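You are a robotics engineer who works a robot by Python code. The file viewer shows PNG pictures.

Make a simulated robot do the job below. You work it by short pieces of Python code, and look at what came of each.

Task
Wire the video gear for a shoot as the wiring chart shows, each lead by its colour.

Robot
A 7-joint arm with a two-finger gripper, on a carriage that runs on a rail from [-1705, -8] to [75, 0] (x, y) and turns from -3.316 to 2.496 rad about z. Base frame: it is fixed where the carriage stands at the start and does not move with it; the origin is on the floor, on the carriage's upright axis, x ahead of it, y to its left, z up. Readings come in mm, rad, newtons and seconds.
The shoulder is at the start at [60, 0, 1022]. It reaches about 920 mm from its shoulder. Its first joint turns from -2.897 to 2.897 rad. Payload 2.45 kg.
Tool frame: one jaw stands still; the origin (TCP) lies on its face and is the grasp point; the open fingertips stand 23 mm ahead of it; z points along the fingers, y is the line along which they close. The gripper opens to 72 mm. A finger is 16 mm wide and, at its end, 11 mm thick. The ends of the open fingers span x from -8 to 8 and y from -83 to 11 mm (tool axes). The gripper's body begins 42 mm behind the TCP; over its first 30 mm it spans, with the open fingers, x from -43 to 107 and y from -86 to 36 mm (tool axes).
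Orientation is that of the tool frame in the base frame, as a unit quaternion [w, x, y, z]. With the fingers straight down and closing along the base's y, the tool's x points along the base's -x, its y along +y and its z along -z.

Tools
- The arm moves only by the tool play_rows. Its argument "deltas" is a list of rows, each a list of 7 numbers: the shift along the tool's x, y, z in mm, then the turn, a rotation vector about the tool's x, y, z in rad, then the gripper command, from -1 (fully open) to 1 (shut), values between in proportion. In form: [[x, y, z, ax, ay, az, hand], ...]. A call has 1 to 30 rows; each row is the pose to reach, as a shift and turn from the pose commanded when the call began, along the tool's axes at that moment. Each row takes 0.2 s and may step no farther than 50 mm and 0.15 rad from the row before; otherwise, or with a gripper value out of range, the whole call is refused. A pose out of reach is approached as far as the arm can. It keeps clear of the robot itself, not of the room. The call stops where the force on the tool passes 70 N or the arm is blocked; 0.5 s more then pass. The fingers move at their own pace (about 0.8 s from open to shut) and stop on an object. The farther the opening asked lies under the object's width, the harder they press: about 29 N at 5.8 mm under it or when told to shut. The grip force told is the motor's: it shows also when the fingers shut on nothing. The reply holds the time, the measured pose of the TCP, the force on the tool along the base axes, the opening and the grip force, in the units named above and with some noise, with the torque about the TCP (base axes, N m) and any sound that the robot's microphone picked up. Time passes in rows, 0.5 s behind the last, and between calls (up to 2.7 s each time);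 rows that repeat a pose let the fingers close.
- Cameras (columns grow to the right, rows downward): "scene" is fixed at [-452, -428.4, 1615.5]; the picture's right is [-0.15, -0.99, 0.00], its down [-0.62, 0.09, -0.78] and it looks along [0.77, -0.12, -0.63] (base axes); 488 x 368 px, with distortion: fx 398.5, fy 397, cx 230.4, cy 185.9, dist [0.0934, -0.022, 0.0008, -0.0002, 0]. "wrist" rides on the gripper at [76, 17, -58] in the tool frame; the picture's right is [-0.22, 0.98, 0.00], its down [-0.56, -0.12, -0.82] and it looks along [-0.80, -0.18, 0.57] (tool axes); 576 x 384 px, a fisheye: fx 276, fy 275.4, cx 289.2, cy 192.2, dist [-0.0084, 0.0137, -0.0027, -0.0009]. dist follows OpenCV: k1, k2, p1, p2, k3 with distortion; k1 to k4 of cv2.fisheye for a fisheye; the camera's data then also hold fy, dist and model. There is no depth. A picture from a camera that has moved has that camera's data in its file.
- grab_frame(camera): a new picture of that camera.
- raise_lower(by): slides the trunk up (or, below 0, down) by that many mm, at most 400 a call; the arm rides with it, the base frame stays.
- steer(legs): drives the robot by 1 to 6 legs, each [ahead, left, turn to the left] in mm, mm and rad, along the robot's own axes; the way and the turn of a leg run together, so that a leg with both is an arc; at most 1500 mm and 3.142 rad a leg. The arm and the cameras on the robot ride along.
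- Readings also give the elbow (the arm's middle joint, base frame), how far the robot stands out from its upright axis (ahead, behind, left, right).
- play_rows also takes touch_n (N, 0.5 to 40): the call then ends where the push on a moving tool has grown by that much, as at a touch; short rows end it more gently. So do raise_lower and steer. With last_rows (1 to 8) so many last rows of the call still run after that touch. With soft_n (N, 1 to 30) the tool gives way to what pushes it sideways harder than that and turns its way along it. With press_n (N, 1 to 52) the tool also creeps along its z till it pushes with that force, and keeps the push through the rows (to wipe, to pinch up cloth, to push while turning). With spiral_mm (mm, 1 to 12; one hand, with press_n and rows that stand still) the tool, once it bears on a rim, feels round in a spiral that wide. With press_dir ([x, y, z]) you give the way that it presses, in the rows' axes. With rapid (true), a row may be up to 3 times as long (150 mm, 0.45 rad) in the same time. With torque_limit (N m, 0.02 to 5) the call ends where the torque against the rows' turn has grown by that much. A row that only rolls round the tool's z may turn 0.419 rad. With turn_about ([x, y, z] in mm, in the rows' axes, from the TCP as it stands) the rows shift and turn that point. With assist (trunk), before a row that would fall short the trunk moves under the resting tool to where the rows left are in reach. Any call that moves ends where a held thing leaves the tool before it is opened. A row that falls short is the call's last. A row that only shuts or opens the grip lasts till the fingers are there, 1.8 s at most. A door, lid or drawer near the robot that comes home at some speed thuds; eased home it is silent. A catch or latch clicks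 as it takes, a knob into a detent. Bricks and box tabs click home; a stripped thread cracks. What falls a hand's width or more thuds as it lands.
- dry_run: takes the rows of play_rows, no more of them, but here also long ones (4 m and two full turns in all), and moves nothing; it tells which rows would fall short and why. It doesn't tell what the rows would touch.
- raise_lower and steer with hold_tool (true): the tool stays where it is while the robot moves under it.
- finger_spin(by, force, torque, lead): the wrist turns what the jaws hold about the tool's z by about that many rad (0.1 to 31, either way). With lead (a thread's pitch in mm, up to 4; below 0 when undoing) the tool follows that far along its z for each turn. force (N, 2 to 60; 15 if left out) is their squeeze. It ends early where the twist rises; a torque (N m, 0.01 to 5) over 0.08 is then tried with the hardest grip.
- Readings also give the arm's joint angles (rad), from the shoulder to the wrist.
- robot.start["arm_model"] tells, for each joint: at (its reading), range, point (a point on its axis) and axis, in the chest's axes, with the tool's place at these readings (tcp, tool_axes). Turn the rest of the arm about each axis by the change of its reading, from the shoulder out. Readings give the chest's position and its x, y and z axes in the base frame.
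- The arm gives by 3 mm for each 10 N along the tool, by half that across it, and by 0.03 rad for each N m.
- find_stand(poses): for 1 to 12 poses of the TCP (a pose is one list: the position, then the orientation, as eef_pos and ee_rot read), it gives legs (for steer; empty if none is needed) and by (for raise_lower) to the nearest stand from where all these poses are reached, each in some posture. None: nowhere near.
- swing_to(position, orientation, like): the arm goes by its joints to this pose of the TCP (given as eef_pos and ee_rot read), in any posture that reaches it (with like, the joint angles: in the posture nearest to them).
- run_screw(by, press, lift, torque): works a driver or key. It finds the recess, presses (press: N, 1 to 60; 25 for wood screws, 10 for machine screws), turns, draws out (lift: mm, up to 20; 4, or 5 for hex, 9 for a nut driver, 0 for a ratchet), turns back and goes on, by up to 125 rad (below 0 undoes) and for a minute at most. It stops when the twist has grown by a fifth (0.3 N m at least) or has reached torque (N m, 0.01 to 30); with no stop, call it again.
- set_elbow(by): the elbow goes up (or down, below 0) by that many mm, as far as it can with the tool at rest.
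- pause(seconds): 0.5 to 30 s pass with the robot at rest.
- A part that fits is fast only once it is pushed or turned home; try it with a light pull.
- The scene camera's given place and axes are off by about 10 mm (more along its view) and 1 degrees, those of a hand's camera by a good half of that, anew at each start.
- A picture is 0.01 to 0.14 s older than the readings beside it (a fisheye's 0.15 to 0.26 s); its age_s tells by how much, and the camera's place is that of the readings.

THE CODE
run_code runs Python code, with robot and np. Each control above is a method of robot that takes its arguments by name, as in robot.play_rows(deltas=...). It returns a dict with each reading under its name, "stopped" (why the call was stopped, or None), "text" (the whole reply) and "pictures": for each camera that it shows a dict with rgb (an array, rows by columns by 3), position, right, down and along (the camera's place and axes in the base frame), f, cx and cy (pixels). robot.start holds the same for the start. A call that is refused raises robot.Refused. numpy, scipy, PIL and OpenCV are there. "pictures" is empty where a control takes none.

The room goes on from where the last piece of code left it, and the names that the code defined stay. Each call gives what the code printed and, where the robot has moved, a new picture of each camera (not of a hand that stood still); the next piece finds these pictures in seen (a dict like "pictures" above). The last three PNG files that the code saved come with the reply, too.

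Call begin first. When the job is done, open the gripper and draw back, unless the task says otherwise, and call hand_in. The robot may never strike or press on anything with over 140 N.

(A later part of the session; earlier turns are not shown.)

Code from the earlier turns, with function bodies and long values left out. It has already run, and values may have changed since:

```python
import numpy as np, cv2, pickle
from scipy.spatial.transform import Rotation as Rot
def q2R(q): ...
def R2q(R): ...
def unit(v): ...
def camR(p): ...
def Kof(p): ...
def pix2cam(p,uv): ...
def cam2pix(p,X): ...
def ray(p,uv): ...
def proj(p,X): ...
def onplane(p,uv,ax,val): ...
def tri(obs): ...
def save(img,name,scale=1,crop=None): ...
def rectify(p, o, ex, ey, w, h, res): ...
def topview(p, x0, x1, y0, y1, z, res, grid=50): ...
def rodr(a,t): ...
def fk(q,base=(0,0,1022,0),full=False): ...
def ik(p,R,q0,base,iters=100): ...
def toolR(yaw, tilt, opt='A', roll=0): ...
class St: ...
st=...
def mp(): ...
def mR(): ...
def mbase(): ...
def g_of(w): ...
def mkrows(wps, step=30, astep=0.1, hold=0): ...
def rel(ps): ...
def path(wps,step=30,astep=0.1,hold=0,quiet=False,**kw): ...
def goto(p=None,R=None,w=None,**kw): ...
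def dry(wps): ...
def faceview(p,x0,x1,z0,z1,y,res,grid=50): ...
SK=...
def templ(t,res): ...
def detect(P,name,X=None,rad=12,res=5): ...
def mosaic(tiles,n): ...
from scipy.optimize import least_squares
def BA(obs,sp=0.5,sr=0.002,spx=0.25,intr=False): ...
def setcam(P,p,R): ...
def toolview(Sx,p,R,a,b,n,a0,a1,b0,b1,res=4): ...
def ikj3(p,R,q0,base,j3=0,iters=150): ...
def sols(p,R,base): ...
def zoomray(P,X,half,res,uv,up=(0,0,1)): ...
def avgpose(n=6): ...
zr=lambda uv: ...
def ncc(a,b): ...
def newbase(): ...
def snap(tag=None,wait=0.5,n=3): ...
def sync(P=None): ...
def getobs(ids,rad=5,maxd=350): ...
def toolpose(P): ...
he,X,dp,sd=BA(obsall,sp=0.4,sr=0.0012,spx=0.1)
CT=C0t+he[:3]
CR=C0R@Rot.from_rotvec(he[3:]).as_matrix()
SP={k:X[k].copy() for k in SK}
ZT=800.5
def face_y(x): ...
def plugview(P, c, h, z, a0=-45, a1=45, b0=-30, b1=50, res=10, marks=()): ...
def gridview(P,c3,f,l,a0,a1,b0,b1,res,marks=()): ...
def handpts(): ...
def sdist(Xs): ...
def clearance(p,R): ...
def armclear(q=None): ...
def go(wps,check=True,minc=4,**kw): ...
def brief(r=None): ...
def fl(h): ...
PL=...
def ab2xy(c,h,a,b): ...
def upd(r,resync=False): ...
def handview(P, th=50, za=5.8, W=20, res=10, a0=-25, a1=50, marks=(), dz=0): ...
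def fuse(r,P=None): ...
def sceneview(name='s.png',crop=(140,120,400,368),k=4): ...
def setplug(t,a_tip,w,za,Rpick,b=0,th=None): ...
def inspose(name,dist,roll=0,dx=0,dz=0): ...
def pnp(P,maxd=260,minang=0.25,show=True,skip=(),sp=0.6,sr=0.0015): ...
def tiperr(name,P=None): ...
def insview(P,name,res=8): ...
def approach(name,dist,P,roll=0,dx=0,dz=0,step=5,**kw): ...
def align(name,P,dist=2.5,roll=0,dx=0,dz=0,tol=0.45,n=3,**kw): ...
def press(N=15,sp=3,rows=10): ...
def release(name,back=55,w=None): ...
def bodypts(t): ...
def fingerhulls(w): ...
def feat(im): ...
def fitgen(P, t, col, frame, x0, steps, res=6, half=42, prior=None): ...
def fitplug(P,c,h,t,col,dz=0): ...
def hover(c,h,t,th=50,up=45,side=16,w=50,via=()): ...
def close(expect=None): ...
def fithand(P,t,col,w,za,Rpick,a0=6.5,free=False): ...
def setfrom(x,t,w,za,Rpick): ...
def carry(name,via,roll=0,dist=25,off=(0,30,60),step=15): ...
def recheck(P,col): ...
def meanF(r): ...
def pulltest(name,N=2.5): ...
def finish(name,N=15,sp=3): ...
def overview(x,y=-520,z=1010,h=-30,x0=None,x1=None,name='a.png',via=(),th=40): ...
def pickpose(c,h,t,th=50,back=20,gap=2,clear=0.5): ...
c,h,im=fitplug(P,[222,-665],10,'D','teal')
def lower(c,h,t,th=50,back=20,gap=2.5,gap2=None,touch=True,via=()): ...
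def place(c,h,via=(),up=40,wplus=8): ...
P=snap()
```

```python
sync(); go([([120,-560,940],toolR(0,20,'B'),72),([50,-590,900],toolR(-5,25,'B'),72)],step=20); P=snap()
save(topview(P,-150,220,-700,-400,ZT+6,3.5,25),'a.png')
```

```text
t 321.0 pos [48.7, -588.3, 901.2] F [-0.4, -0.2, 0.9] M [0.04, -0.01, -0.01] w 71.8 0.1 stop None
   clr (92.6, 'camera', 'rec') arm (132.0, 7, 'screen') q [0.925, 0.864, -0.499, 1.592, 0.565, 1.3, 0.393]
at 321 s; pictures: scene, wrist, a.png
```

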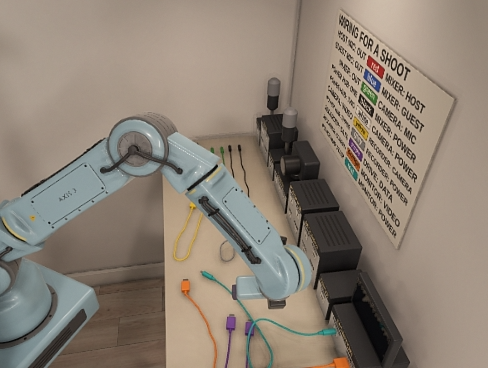

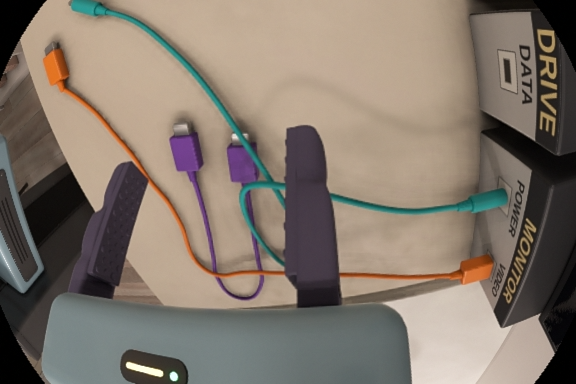

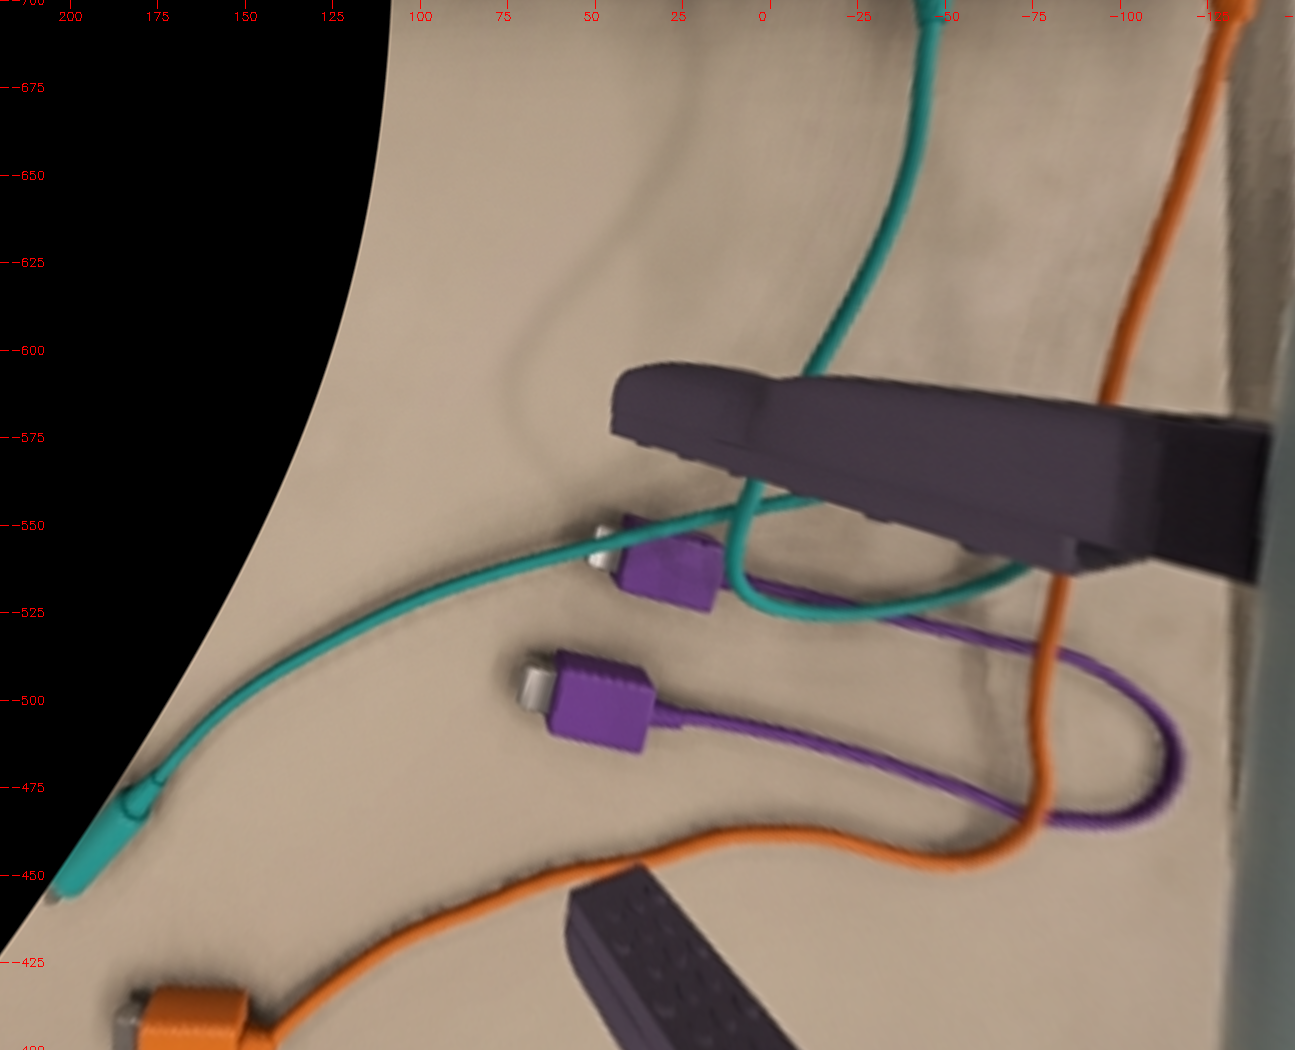

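```python
def grab(c,h,t,col,th=50,back=20,via=(),gap=2.5,gap2=None,lift=30):
    lower(c,h,t,th,back,gap,gap2,via=via); close(PL[t]['W']-0.6)
    Pk=snap(); sync(); go([(st.p+[0,0,lift],st.R)],step=6,quiet=True,check=False)
    P=snap(); w=P['w']; za=PL[t]['H']/2
    x,im=fithand(P,t,col,w,za,Pk['tR2'],a0=back-PL[t]['L']/2); setfrom(x,t,w,za,Pk['tR2']); st.pl['col']=col
    save(np.hstack([cv2.resize(im,(600,600)),cv2.resize(handview(P,th=th,za=za,W=w,a0=-25,a1=55),(375,600),interpolation=cv2.INTER_AREA)]),'h.png'); return P
c,h,im=fitplug(P,[47,-500],-12,'U','purple'); save(im,'a.png')
grab(c,h,'U','purple',via=[([50,-520,900],toolR(-12,45,'B'),30)]);
```

```text
fit purple [  48.34 -499.48  -12.11] q 0.96
touch True corner z 811.54 err a,b,z [ 0.05 -0.36 11.01] F [-0.2, -0.3, 0.1] w 22.3 (97.9, 7, 'table')
Traceback (most recent call last):
  File "code50", line 9, in <module>
    grab(c,h,'U','purple',via=[([50,-520,900],toolR(-12,45,'B'),30)]);
    ~~~~^^^^^^^^^^^^^^^^^^^^^^^^^^^^^^^^^^^^^^^^^^^^^^^^^^^^^^^^^^^^^
  File "code50", line 3, in grab
    lower(c,h,t,th,back,gap,gap2,via=via); close(PL[t]['W']-0.6)
    ~~~~~^^^^^^^^^^^^^^^^^^^^^^^^^^^^^^^^
  File "code48", line 13, in lower
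    if (pf-p)[2]>3: raise RuntimeError('stopped high')
                    ^^^^^^^^^^^^^^^^^^^^^^^^^^^^^^^^^^
RuntimeError: stopped high
at 325 s; pictures: scene, wrist, a.png
```

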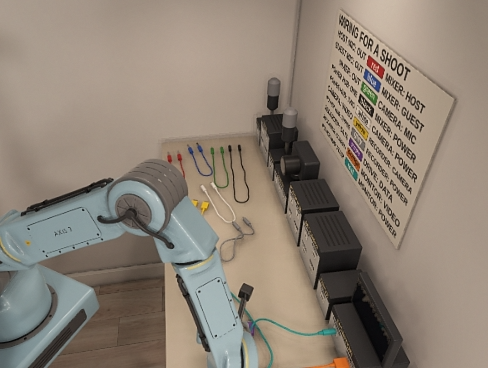

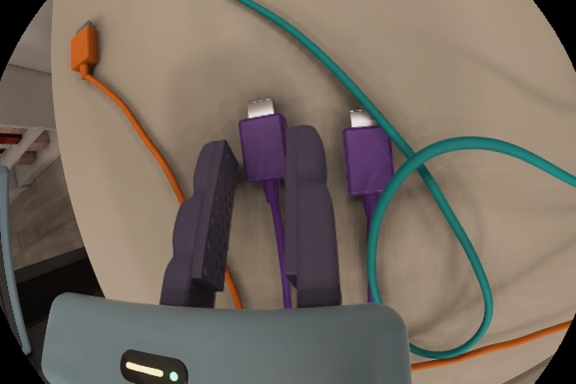

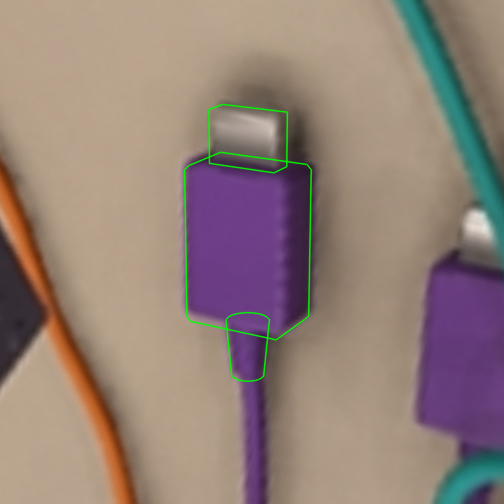

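```python
P=snap(); c2,h2,im=fitplug(P,c,h,'U','purple')
f,l=fl(h2); print('fixed jaw b',(P['tp2'][:2]-c2)@l[:2],'moving',(P['tp2'][:2]-c2)@l[:2]+P['w'], st.r['ft_force'],st.r['moment'],st.r['joint angles'],st.r['elbow'])
save(plugview(P,c2,h2,ZT+11.8,-45,35,-40,40,8),'a.png')
```

```text
fit purple [  48.13 -498.91  -11.44] q 1.0
fixed jaw b -11.91479301857168 moving 10.38520698142832 [0.4, 0.1, -0.4] [0.01, 0.04, 0.02] [1.253, 0.948, -0.274, 1.845, 0.805, 1.414, -0.077] [11.5, -365.3, 1229.5]
at 326 s; pictures: scene, wrist, a.png
```

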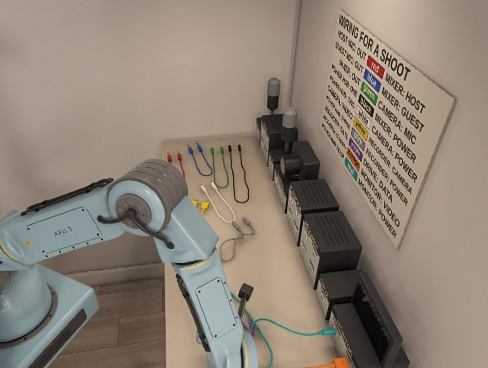

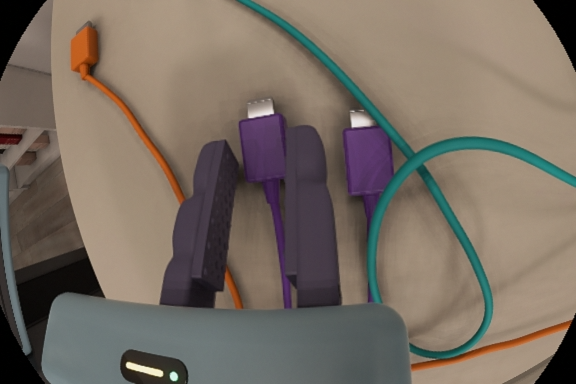

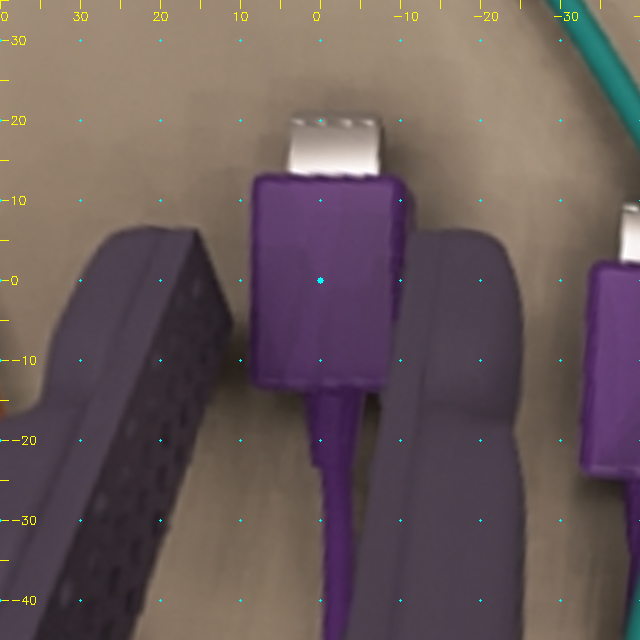

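```python
sync(); go([(st.p+[0,0,15],st.R)],quiet=True)
grab(c2,h2,'U','purple',gap=3,gap2=5);
```

```text
touch True corner z 799.7 err a,b,z [-0.34  0.72 -0.81] F [0.7, 0.4, 0.4] w 25.7 (85.9, 7, 'table')
closed w 18.7 29.3 F [-0.3, 0.4, 0.1]
in hand a,b,yaw [ 6.34 -0.11 -0.17] q 1.0
plug tilt 50.06708532412707 tip [15.13 -9.2  41.44]
at 337 s; pictures: scene, wrist, h.png
```

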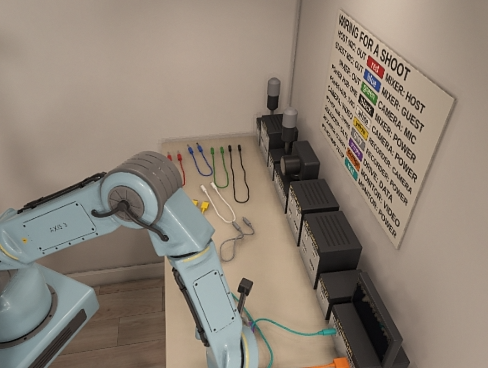

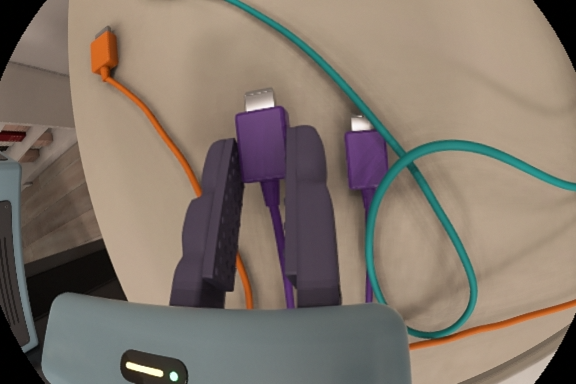

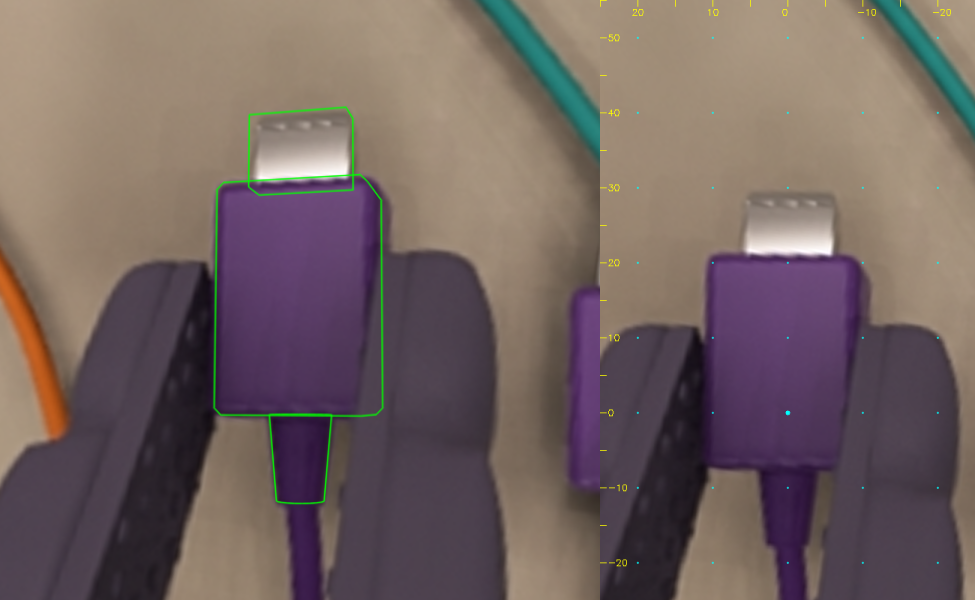

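```python
PL['U']['W']=19.2
x,im=recheck(st.pics[-1],'purple'); setfrom(x,'U',st.pl['w'],5.9,st.pl['Rpick']); st.pl['col']='purple'
sync(); go([([120,-500,900],toolR(-12,50,'B')),([230,-520,930],toolR(-20,50,'B'))],step=12)
sceneview('s1.png')
P=carry('REC_DATA',[([190,-570,930],toolR(-70,50,'B'))],off=(0,20,50))
x2,im=recheck(P,'purple')
P=align('REC_DATA',P,n=2,tol=0.6)
save(insview(P,'REC_DATA'),'a.png')
```

```text
in hand a,b,yaw [ 6.24 -0.29 -0.47] q 0.99
plug tilt 50.06708532412707 tip [15.07 -8.96 41.36]
t 340.9 pos [229.2, -520.4, 929.5] F [-0.3, -0.4, 0.4] M [-0.05, 0.05, -0.01] w 18.7 29.1 stop None
   clr (50.5, 'motor', 'table') arm (194.7, 7, 'table') q [0.801, 0.661, -0.288, 2.084, 1.248, 1.157, 0.234]
t 345.1 pos [137.9, -649.4, 854.5] F [0.1, 0.2, -0.6] M [0.0, -0.01, 0.0] w 18.7 28.9 stop None
   clr (39.1, 'camera', 'rec') arm (118.6, 7, 'table') q [0.538, 0.946, -0.555, 1.943, 2.553, 0.705, 0.55]
pnp ['HUB_THREE', 'REC_POWER', 'REC_CAMERA', 'REC_DATA', 'DRIVE'] shift [ 0.44  0.39 -0.37] [ 0.02  0.03 -0.04] res px 0.075
tip err (array([-24.6 ,   1.83,  -0.29]), array([ 0.34, -0.17]))
in hand a,b,yaw [ 6.23 -0.42 -0.31] q 1.0
align [-2.45 -0.18  0.11] [-0.14 -0.18]
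at 348 s; pictures: scene, wrist, s1.png, a.png
```

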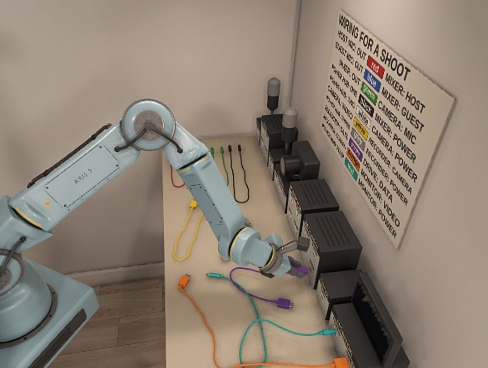

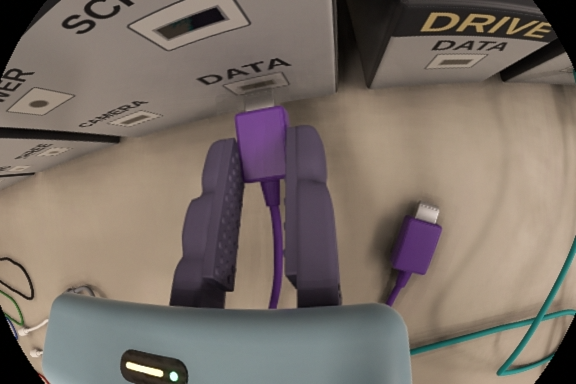

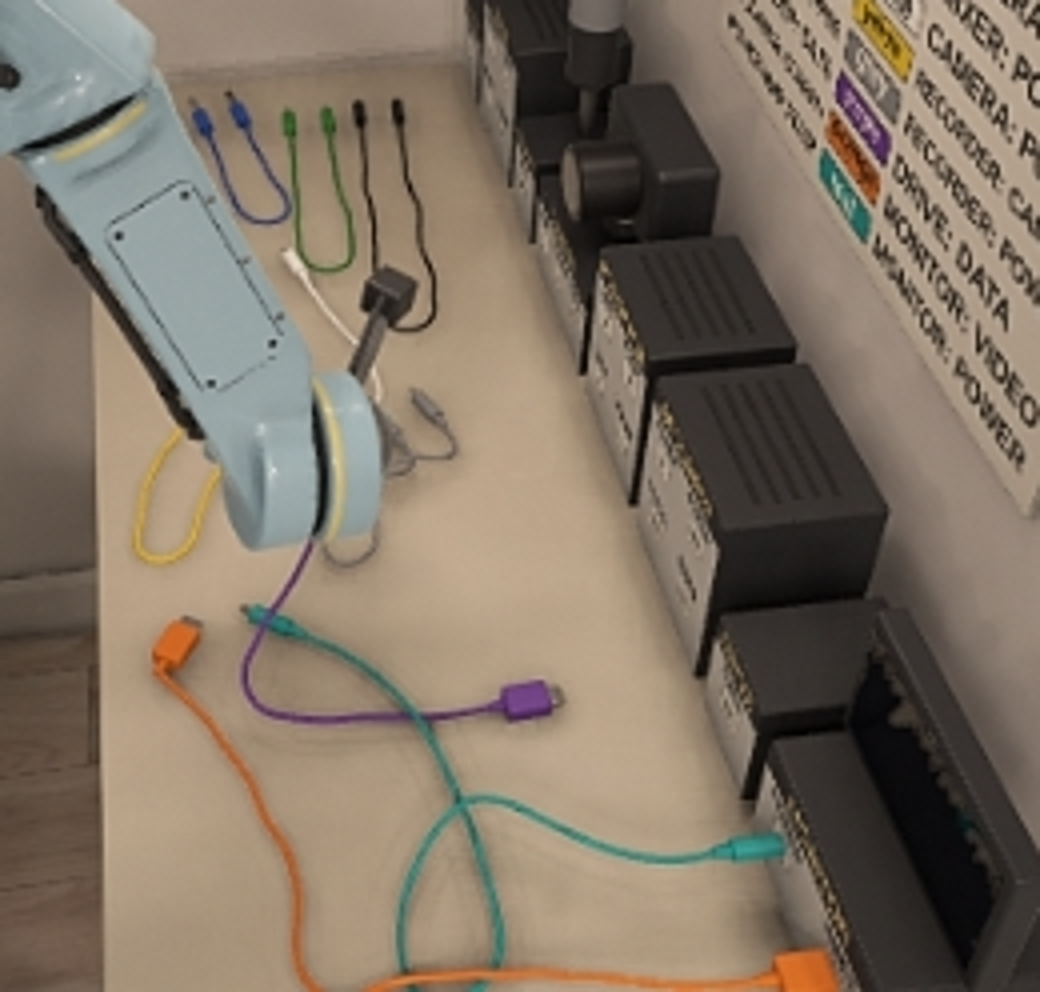

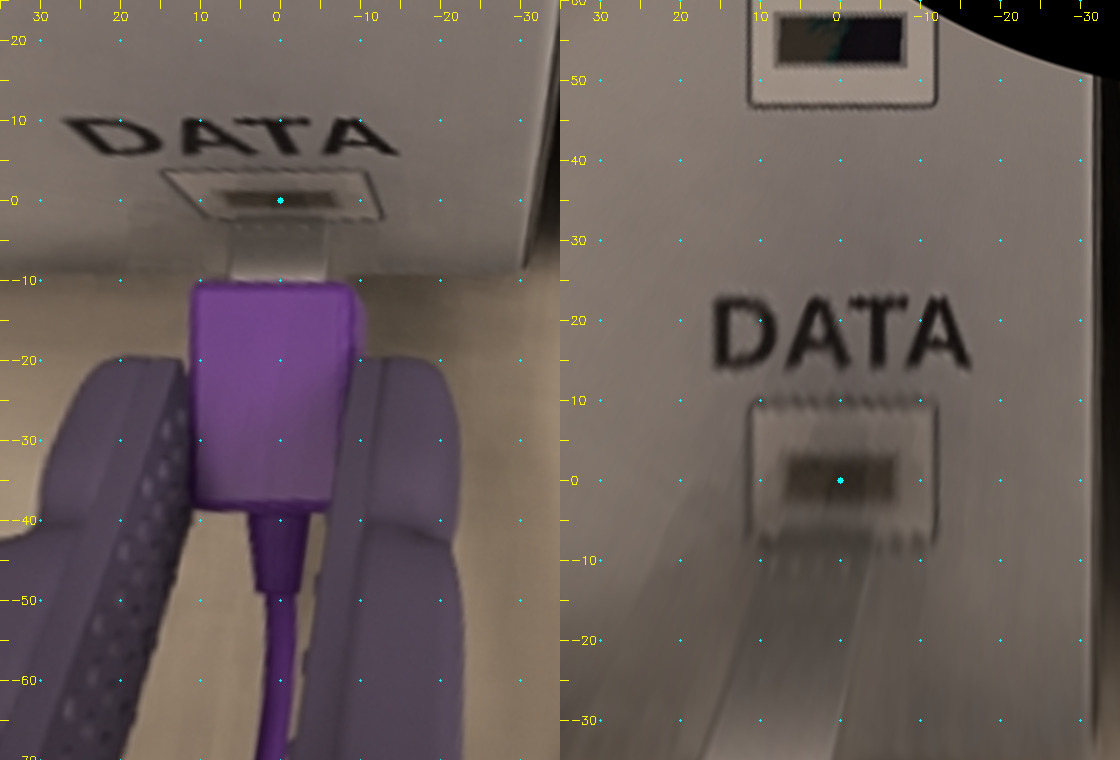

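```python
if finish('REC_DATA'):
    P=pnp(snap()); save(insview(P,'REC_DATA'),'a.png')
    save(topview(P,-20,220,-730,-560,ZT+11,4,25),'b.png')
```

```text
t 351.8 pos [135.8, -682.7, 855.6] F [0.2, 4.7, 2.7] M [-0.07, -0.01, -0.04] w 18.7 28.8 stop stopped in row 10: it sank and bears again, or is held from two sides; the commanded pose is now the measured one
   > mean force: [-0.02, 7.21, 0.66]
   > the tool went since the first touch: [-0.4, -7.1, 1.1]
   > heard: snap
depth (array([ 9.47, -0.41, -0.  ]), array([ 1.04, -2.04]))
pull 5.7 N depth 9.5 -> 9.4
t 361.2 pos [131.2, -639.9, 906.6] F [0.4, 0.5, 0.1] M [0.0, -0.02, 0.01] w 28.6 0.0 stop None
   clr (14.5, 'camera', 'rec') arm (176.5, 7, 'rec') q [0.583, 0.792, -0.517, 1.967, 2.433, 0.562, 0.632]
pnp ['HUB_FOUR', 'HUB_THREE', 'REC_POWER', 'REC_CAMERA', 'REC_SCREEN', 'DRIVE'] shift [1.19 0.33 0.06] [0.07 0.02 0.09] res px 0.075
at 362 s; pictures: scene, wrist, a.png, b.png
```

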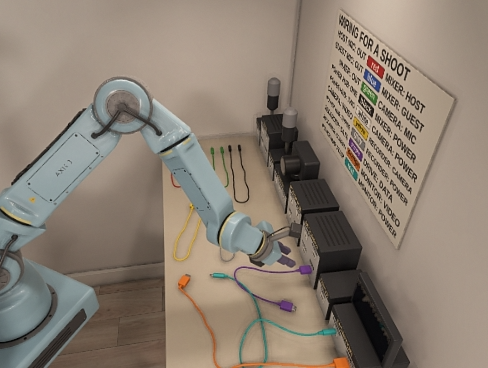

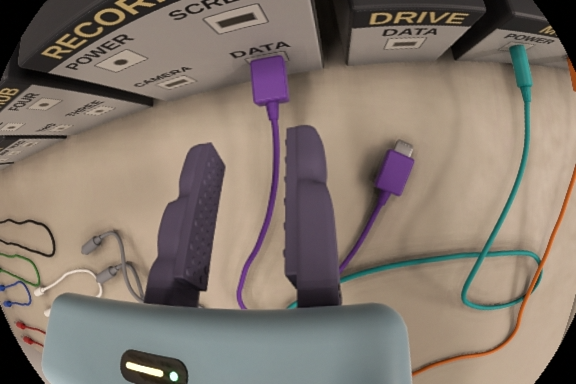

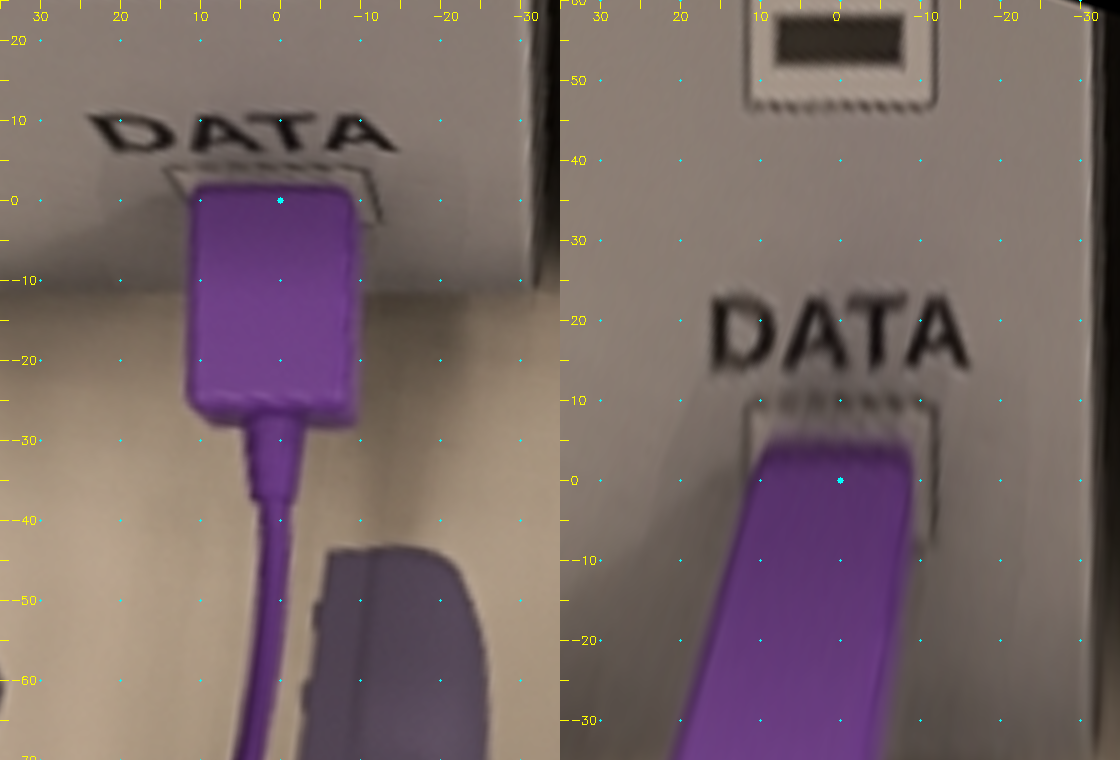

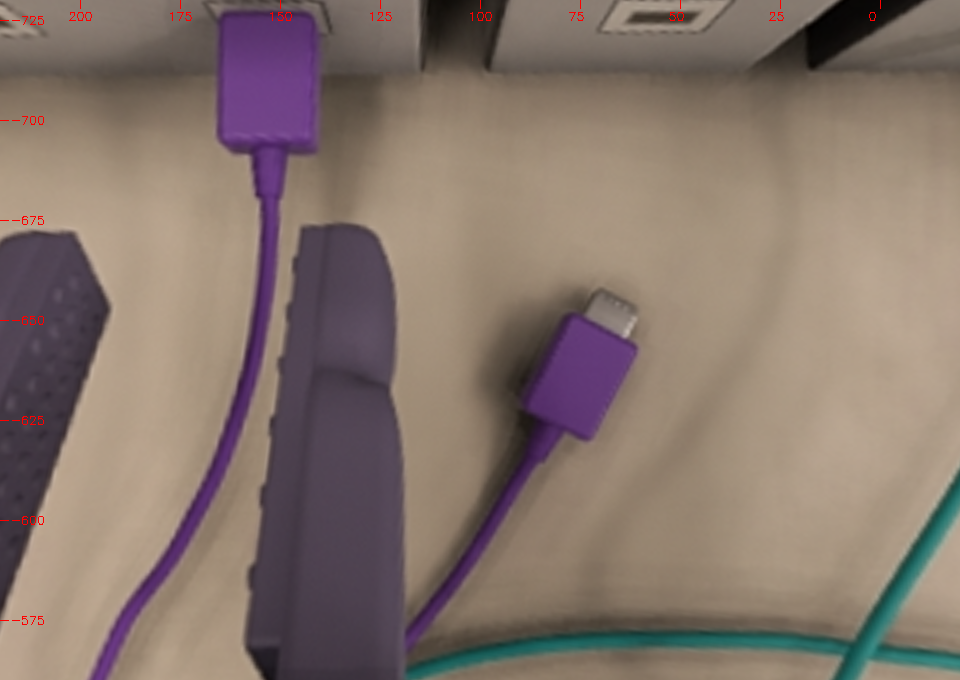

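```python
c,h,im=fitplug(P,[75,-636],-120,'U','purple'); save(im,'a.png')
grab(c,h,'U','purple',gap=3,gap2=4,via=[([110,-620,920],toolR(-105,50,'B'),28)]);
```

```text
fit purple [  74.65 -635.52 -118.48] q 0.99
touch True corner z 799.89 err a,b,z [ 0.06  0.28 -0.62] F [0.3, -0.3, 0.3] w 25.6 (84.7, 7, 'table')
closed w 18.9 28.9 F [0.1, -0.2, 0.2]
in hand a,b,yaw [ 6.32 -0.52  0.61] q 0.99
plug tilt 50.06794230566015 tip [15.12 -9.05 41.43]
at 373 s; pictures: scene, wrist, a.png, h.png
```

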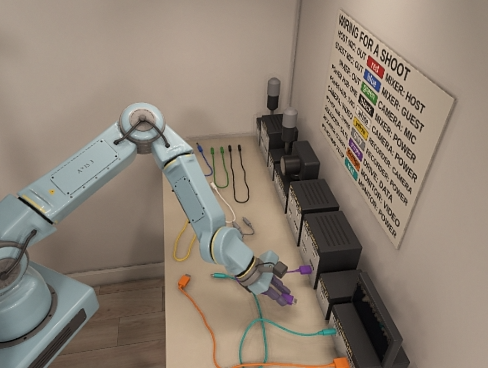

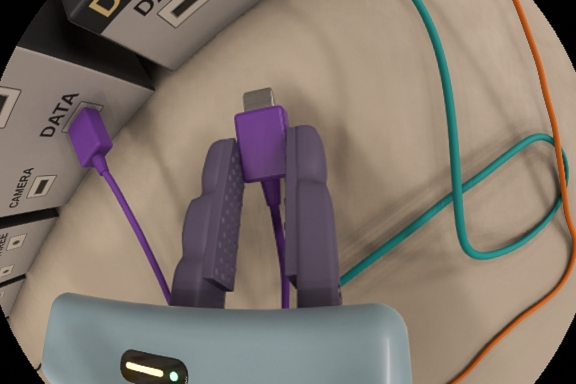

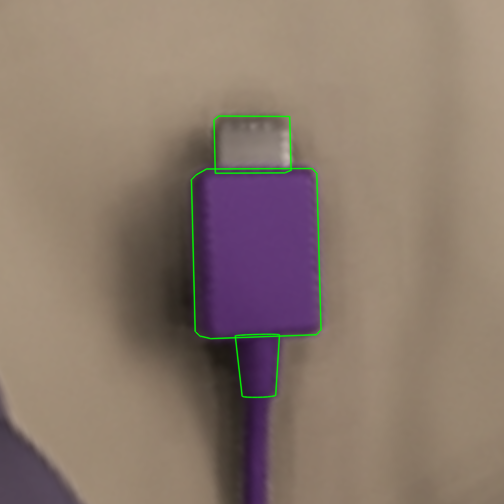

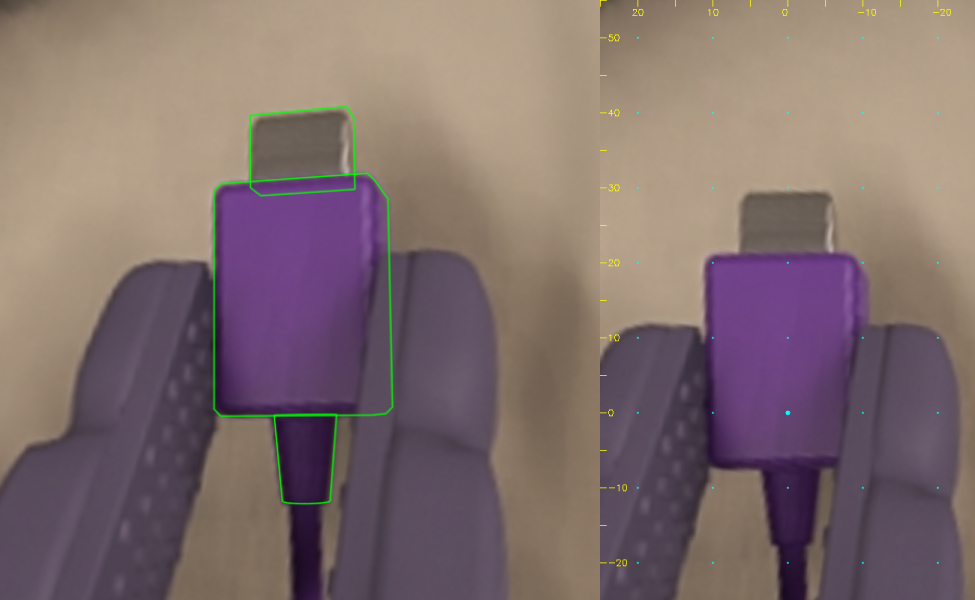

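```python
def insert(name,via=(),off=(0,20,40),roll=0,N=15,sp=3,dist=25,dz=0):
    P=carry(name,via,roll=roll,off=off,dist=dist)
    x2,im=recheck(P,st.pl['col']); x=st.pl['x']
    if abs(x2[0]-x[0])>0.8 or abs(x2[1]-x[1])>0.7 or abs(x2[2]-x[2])>2.5:
        save(im,'h.png'); raise RuntimeError('plug shifted in hand')
    P=align(name,P,n=3,tol=0.65,roll=roll,dz=dz); v0=insview(P,name,5)
    ok=finish(name,N,sp)
    P=pnp(snap(),show=False); save(np.hstack([v0,insview(P,name,5)]),'a.png'); return ok
insert('DRIVE',off=(0,10,15))
```

```text
t 375.3 pos [53.7, -647.1, 856.0] F [0.5, 0.6, -0.5] M [-0.01, 0.04, -0.01] w 18.9 28.5 stop None
   clr (47.2, 'motor', 'table') arm (119.5, 7, 'table') q [0.426, 1.206, -1.031, 1.934, 2.161, 1.11, 0.937]
pnp ['REC_CAMERA', 'DRIVE'] shift [0.15 0.45 0.27] [-0.   -0.03  0.01] res px 0.03
tip err (array([-26.4 ,   0.14,   1.33]), array([-0.13,  0.02]))
in hand a,b,yaw [ 6.29 -0.53  0.49] q 0.99
pnp: none
align [-1.26 -0.69  0.57] [-0.17  0.03]
pnp: none
align [-3.06 -0.08 -0.11] [0.3  0.16]
t 383.9 pos [52.2, -682.9, 855.0] F [0.5, 3.7, 2.7] M [-0.05, -0.01, 0.0] w 18.9 29.0 stop stopped in row 10: it sank and bears again, or is held from two sides; the commanded pose is now the measured one
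   > mean force: [0.1, 7.19, 0.76]
   > the tool went since the first touch: [-2.1, -8.9, 2.0]
   > heard: snap
depth (array([ 9.57, -0.33,  0.8 ]), array([ 1.39, -1.23]))
pull 2.8 N depth 9.6 -> 9.3
t 391.9 pos [46.3, -641.8, 905.8] F [0.3, 0.0, -0.4] M [0.0, 0.0, -0.01] w 29.1 0.0 stop None
   clr (46.0, 'camera', 'screen') arm (172.1, 7, 'table') q [0.44, 1.075, -1.051, 1.948, 2.0, 1.084, 0.977]
at 392 s; pictures: scene, wrist, a.png
```

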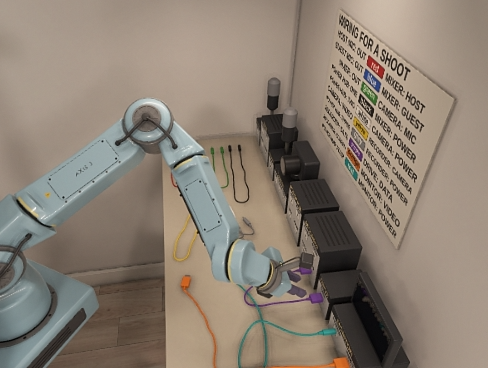

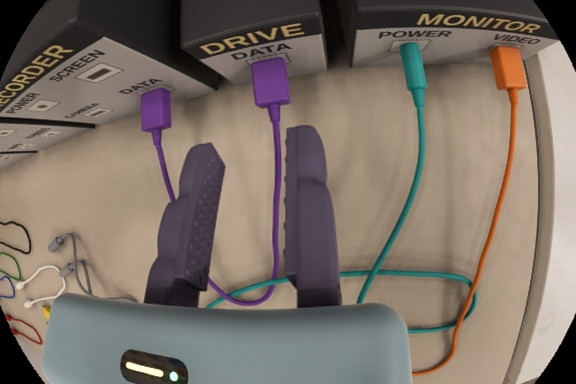

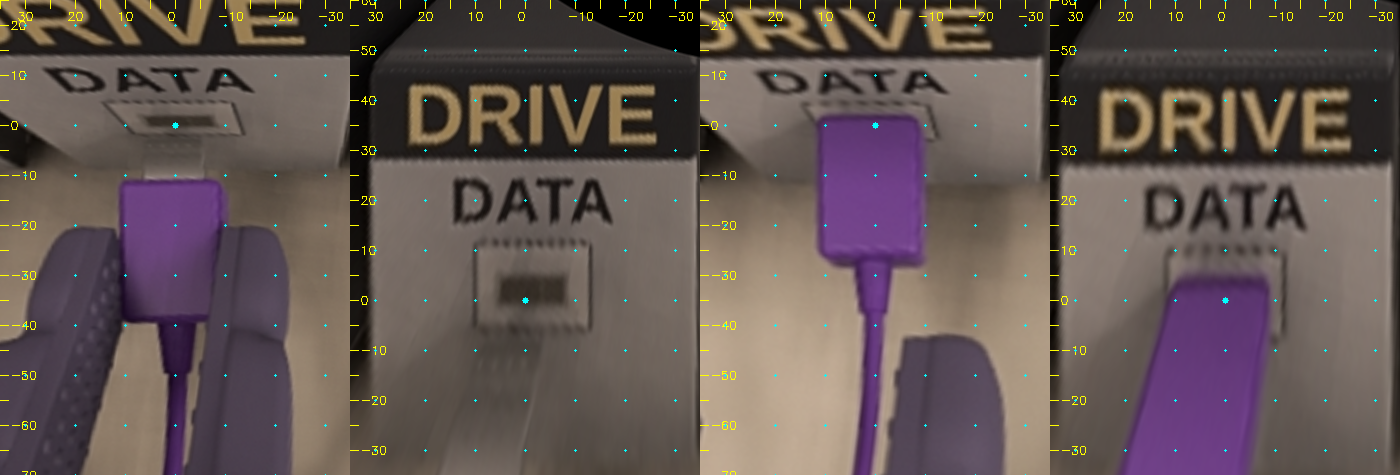

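```python
for P in st.pics:
    if P['id'] in dp: setcam(P,P['tp']+dp[P['id']][:3],Rot.from_rotvec(dp[P['id']][3:]).as_matrix()@P['tR'])
def occluded(P,Xs):
    uv=proj(P,Xs); m=np.zeros((384,576),np.uint8)
    hs=fingerhulls(P.get('w',72))+[np.array([[x,y,z] for x in (-22,22) for y in (y0,y0+20.5) for z in (-42,-70)]) for y0 in range(-86,30,20)]
    for h in hs: cv2.fillConvexPoly(m,cv2.convexHull(proj(P,P['tp2']+h@P['tR2'].T).round().astype(np.int32)),1)
    m=cv2.dilate(m,np.ones((7,7))); m[P['rgb'].max(2)==0]=1
    if (uv<2).any() or (uv[:,0]>573).any() or (uv[:,1]>381).any(): return True
    return m[uv[:,1].astype(int),uv[:,0].astype(int)].any()
def patchpts(X,w,h): return np.array([X+[a*w/2,0,b*h/2] for a in np.linspace(-1,1,7) for b in (-1,0,1)])
LAB={};tiles=[]
for k in SK:
    X0=SP[k]+[0,-0.25,18]; best=None
    for P in st.pics:
        if P['id'] not in dp: continue
        dv=X0-P['position']; s_=abs(unit(dv)[1])/np.linalg.norm(dv)
        if not occluded(P,patchpts(X0,34,14)) and (best is None or s_>best[0]): best=(s_,P)
    im=rectify(best[1],X0+[16,0,6.5],[-1,0,0],[0,0,-1],32,13,5); LAB[k]=(X0,im.astype(np.float32).mean(2)); tiles.append(im)
save(mosaic(tiles,7),'b.png')
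def detlab(P,k,rad=4,res=5):
    X0,T=LAB[k]
    if occluded(P,patchpts(X0,32,12)): return None
    g=rectify(P,X0+[16+rad,0,6.5+rad],[-1,0,0],[0,0,-1],32+2*rad,13+2*rad,res).astype(np.float32).mean(2)
    m=cv2.matchTemplate(g,T,cv2.TM_CCOEFF_NORMED); _,mx,_,(u,v)=cv2.minMaxLoc(m)
    if mx<0.75 or min(u,v)==0 or u==m.shape[1]-1 or v==m.shape[0]-1: return None
    u=u+.5*(m[v,u-1]-m[v,u+1])/(m[v,u-1]-2*mx+m[v,u+1]); ui=int(round(u)); v=v+.5*(m[v-1,ui]-m[v+1,ui])/(m[v-1,ui]-2*m[v,ui]+m[v+1,ui])
    return proj(P,X0+[rad-u/res,0,rad-v/res])[0]
def pnp(P,maxd=260,minang=0.25,show=True,skip=(),sp=0.7,sr=0.0015):
    o=[]
    for k in SK:
        dv=SP[k]-P['position']
        if np.linalg.norm(dv)>maxd or abs(unit(dv)[1])<minang: continue
        if not(k in skip or k in st.done) and not occluded(P,patchpts(SP[k],20,12)):
            d=detect(P,k,rad=5)
            if d and d['score']>0.7 and d['clean']: o.append((k,SP[k],d['uv']))
        u=detlab(P,k)
        if u is not None: o.append((k.lower(),LAB[k][0],u))
    if not o: print('pnp: none'); return P
    Xs=np.array([a[1] for a in o]); uv=np.array([a[2] for a in o])
    def res(x):
        p=P['tp']+x[:3]; R=Rot.from_rotvec(x[3:]).as_matrix()@P['tR']
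        return np.r_[((cam2pix(P,(Xs-(p+R@CT))@(R@CR))-uv)/0.15).ravel(),x[:3]/sp,x[3:]/sr]
    so=least_squares(res,np.zeros(6),loss='soft_l1',x_scale=[1,1,1,.003,.003,.003]); x=so.x
    setcam(P,P['tp']+x[:3],Rot.from_rotvec(x[3:]).as_matrix()@P['tR'])
    if show: print('pnp',len(o),'shift',x[:3],np.degrees(x[3:]),'res px',round(np.abs(so.fun[:2*len(o)]).max()*0.15,2))
    return P
pnp(st.pics[-2],minang=0.2); pnp(st.pics[-1])
Pa=overview(190,-500,1000,-20,-150,420,via=[([60,-580,980],toolR(-80,50,'B'))],th=25)
```

```text
pnp 3 shift [ 1.01  0.51 -0.57] [ 0.   -0.02  0.03] res px 0.03
pnp 8 shift [0.39 0.2  0.37] [ 0.   -0.01 -0.07] res px 0.07
t 396.1 pos [188.9, -502.0, 1002.5] F [-0.6, 1.0, -0.6] M [0.01, 0.01, 0.02] w 71.7 0.1 stop None
   clr (86.9, 'camera', 'screen') arm (277.0, 7, 'rec') q [0.248, 0.628, -1.016, 2.002, 0.799, 1.293, 0.635]
at 397 s; pictures: scene, wrist, b.png, a.png
```

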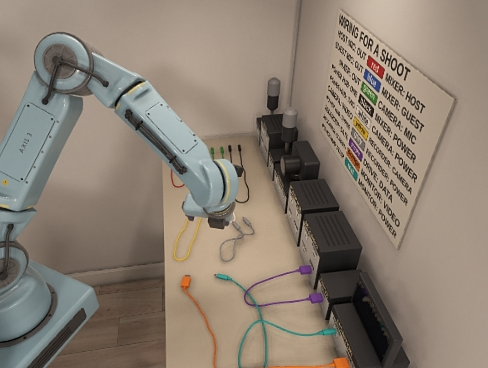

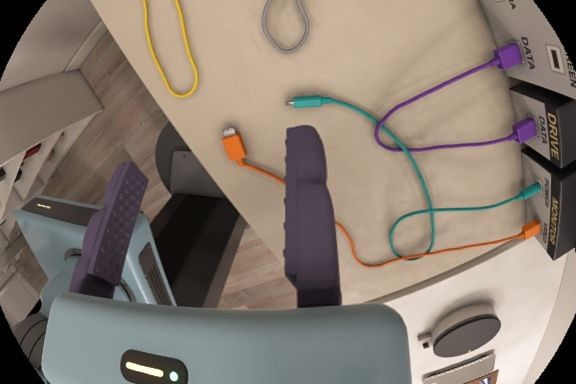

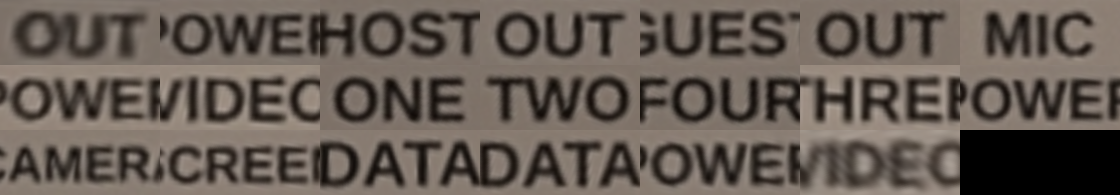

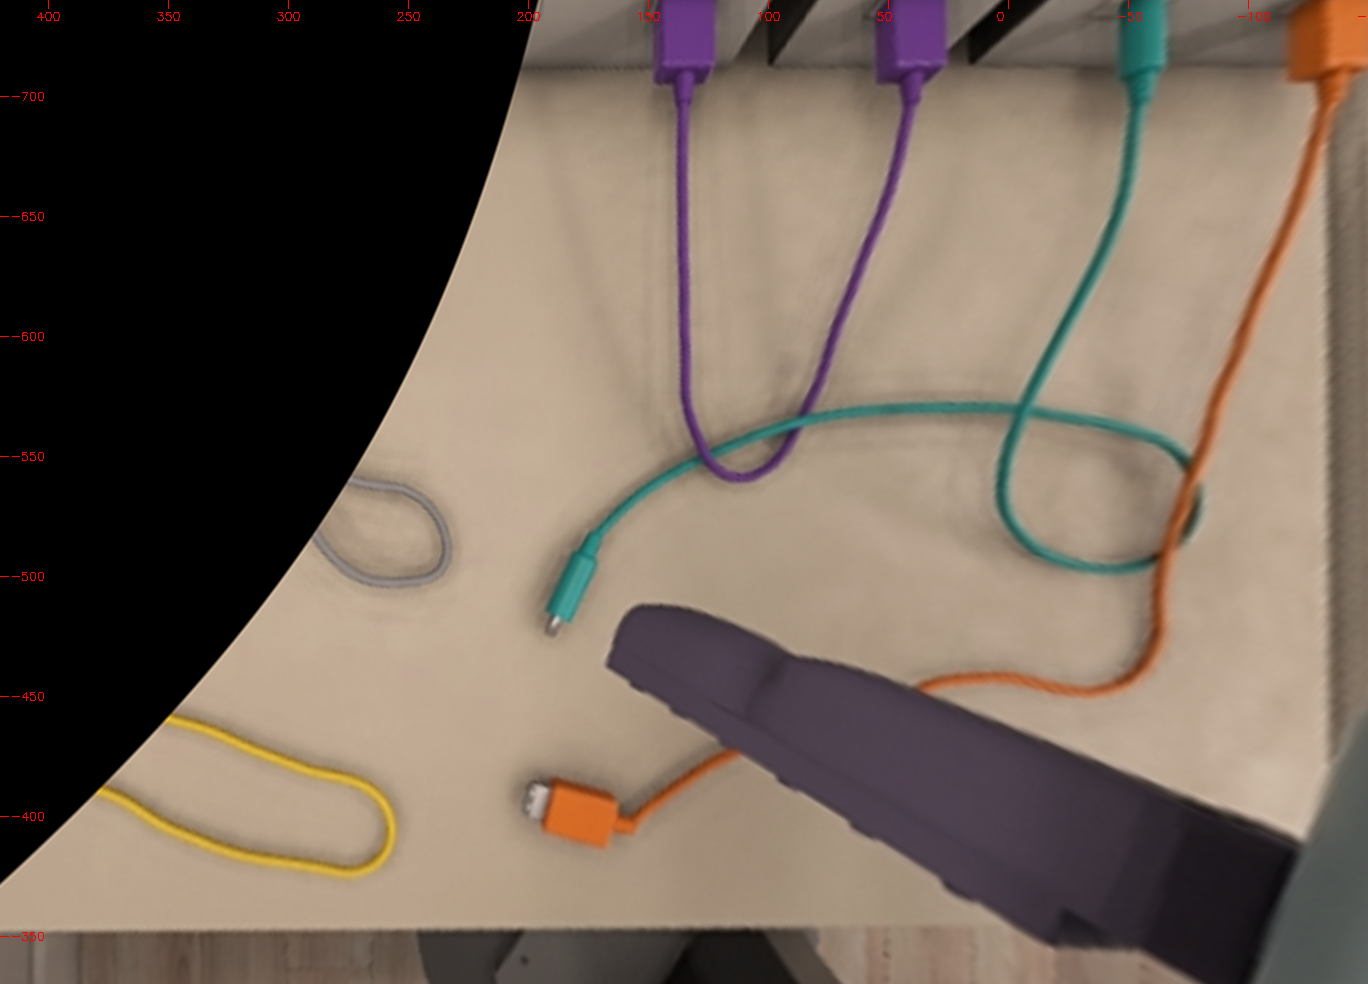

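```python
P=hover([179,-402],-12,'H')
c,h,im=fitplug(P,[179,-402],-12,'H','orange'); save(im,'b.png')
grab(c,h,'H','orange',gap=3,gap2=4);
```

```text
t 398.6 pos [154.7, -423.7, 866.9] F [-1.4, 0.1, 0.0] M [-0.01, -0.01, -0.01] w 49.6 0.1 stop None
   clr (61.8, 'motor', 'table') arm (129.2, 7, 'table') q [0.796, 0.834, -0.562, 2.293, 1.089, 1.52, -0.351]
fit orange [ 178.55 -401.98  -15.47] q 0.99
touch True corner z 799.91 err a,b,z [-0.1   0.16 -0.6 ] F [1.1, 0.3, -0.2] w 25.6 (82.8, 7, 'table')
closed w 18.7 28.2 F [0.7, -0.3, 0.7]
in hand a,b,yaw [ 6.44 -0.26  0.34] q 1.0
plug tilt 50.080240647713296 tip [15.19 -9.17 41.52]
at 409 s; pictures: scene, wrist, b.png, h.png
```

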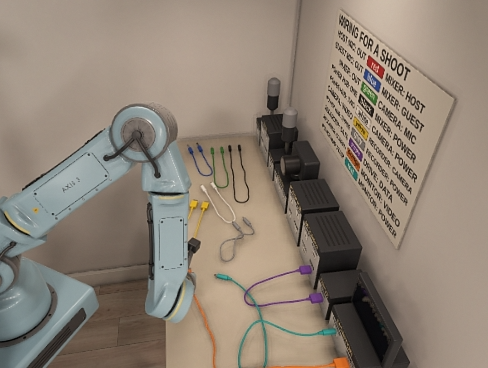

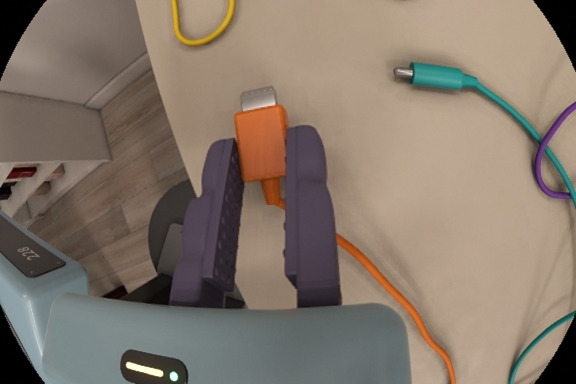

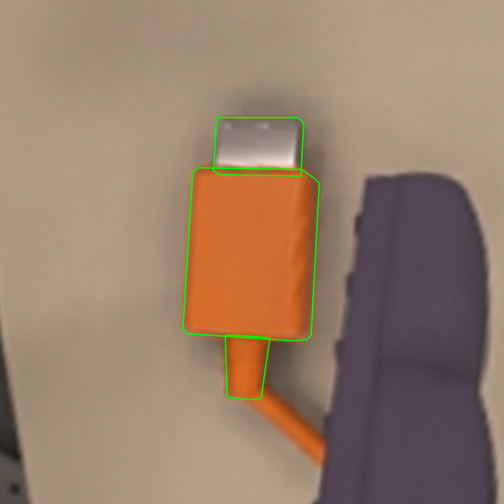

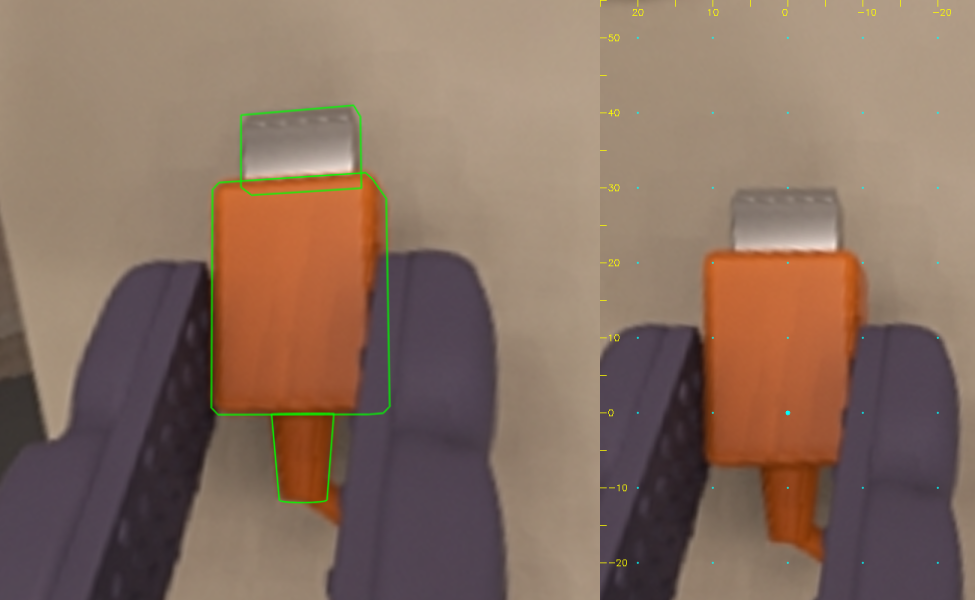

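```python
insert('REC_SCREEN',via=[([130,-420,980],toolR(-20,50,'B')),([120,-530,1020],toolR(-65,50,'B'))],off=(0,20,60))
```

```text
t 415.2 pos [132.8, -648.8, 910.2] F [-0.4, 0.2, 0.0] M [-0.03, 0.01, -0.02] w 18.7 28.8 stop None
   clr (54.0, 'motor', 'table') arm (171.3, 7, 'table') q [0.274, 1.033, -0.993, 1.958, 2.183, 0.846, 1.054]
pnp 10 shift [1.2  0.75 0.05] [ 0.01 -0.01 -0.02] res px 0.28
tip err (array([-26.1 ,  -1.5 ,  -1.03]), array([-0.22, -0.25]))
in hand a,b,yaw [ 6.59 -0.29  0.53] q 1.0
align [-2.07  0.33  0.71] [-0.23 -0.21]
t 421.5 pos [135.6, -682.0, 911.4] F [0.6, 4.4, 2.2] M [-0.06, -0.02, 0.0] w 18.7 28.6 stop stopped in row 10: it sank and bears again, or is held from two sides; the commanded pose is now the measured one
   > mean force: [-0.61, 7.21, 0.76]
   > the tool went since the first touch: [-0.3, -7.1, 0.6]
   > heard: snap
depth (array([ 9.2 , -0.69,  0.35]), array([ 0.63, -1.4 ]))
pull 5.1 N depth 9.2 -> 8.9
t 430.5 pos [131.8, -641.0, 962.1] F [-0.3, 0.5, -0.3] M [0.0, -0.02, 0.0] w 28.9 0.1 stop None
   clr (59.5, 'body', 'rec') arm (202.0, 7, 'rec') q [0.276, 0.876, -0.99, 1.963, 2.025, 0.737, 1.145]
at 431 s; pictures: scene, wrist, a.png
```

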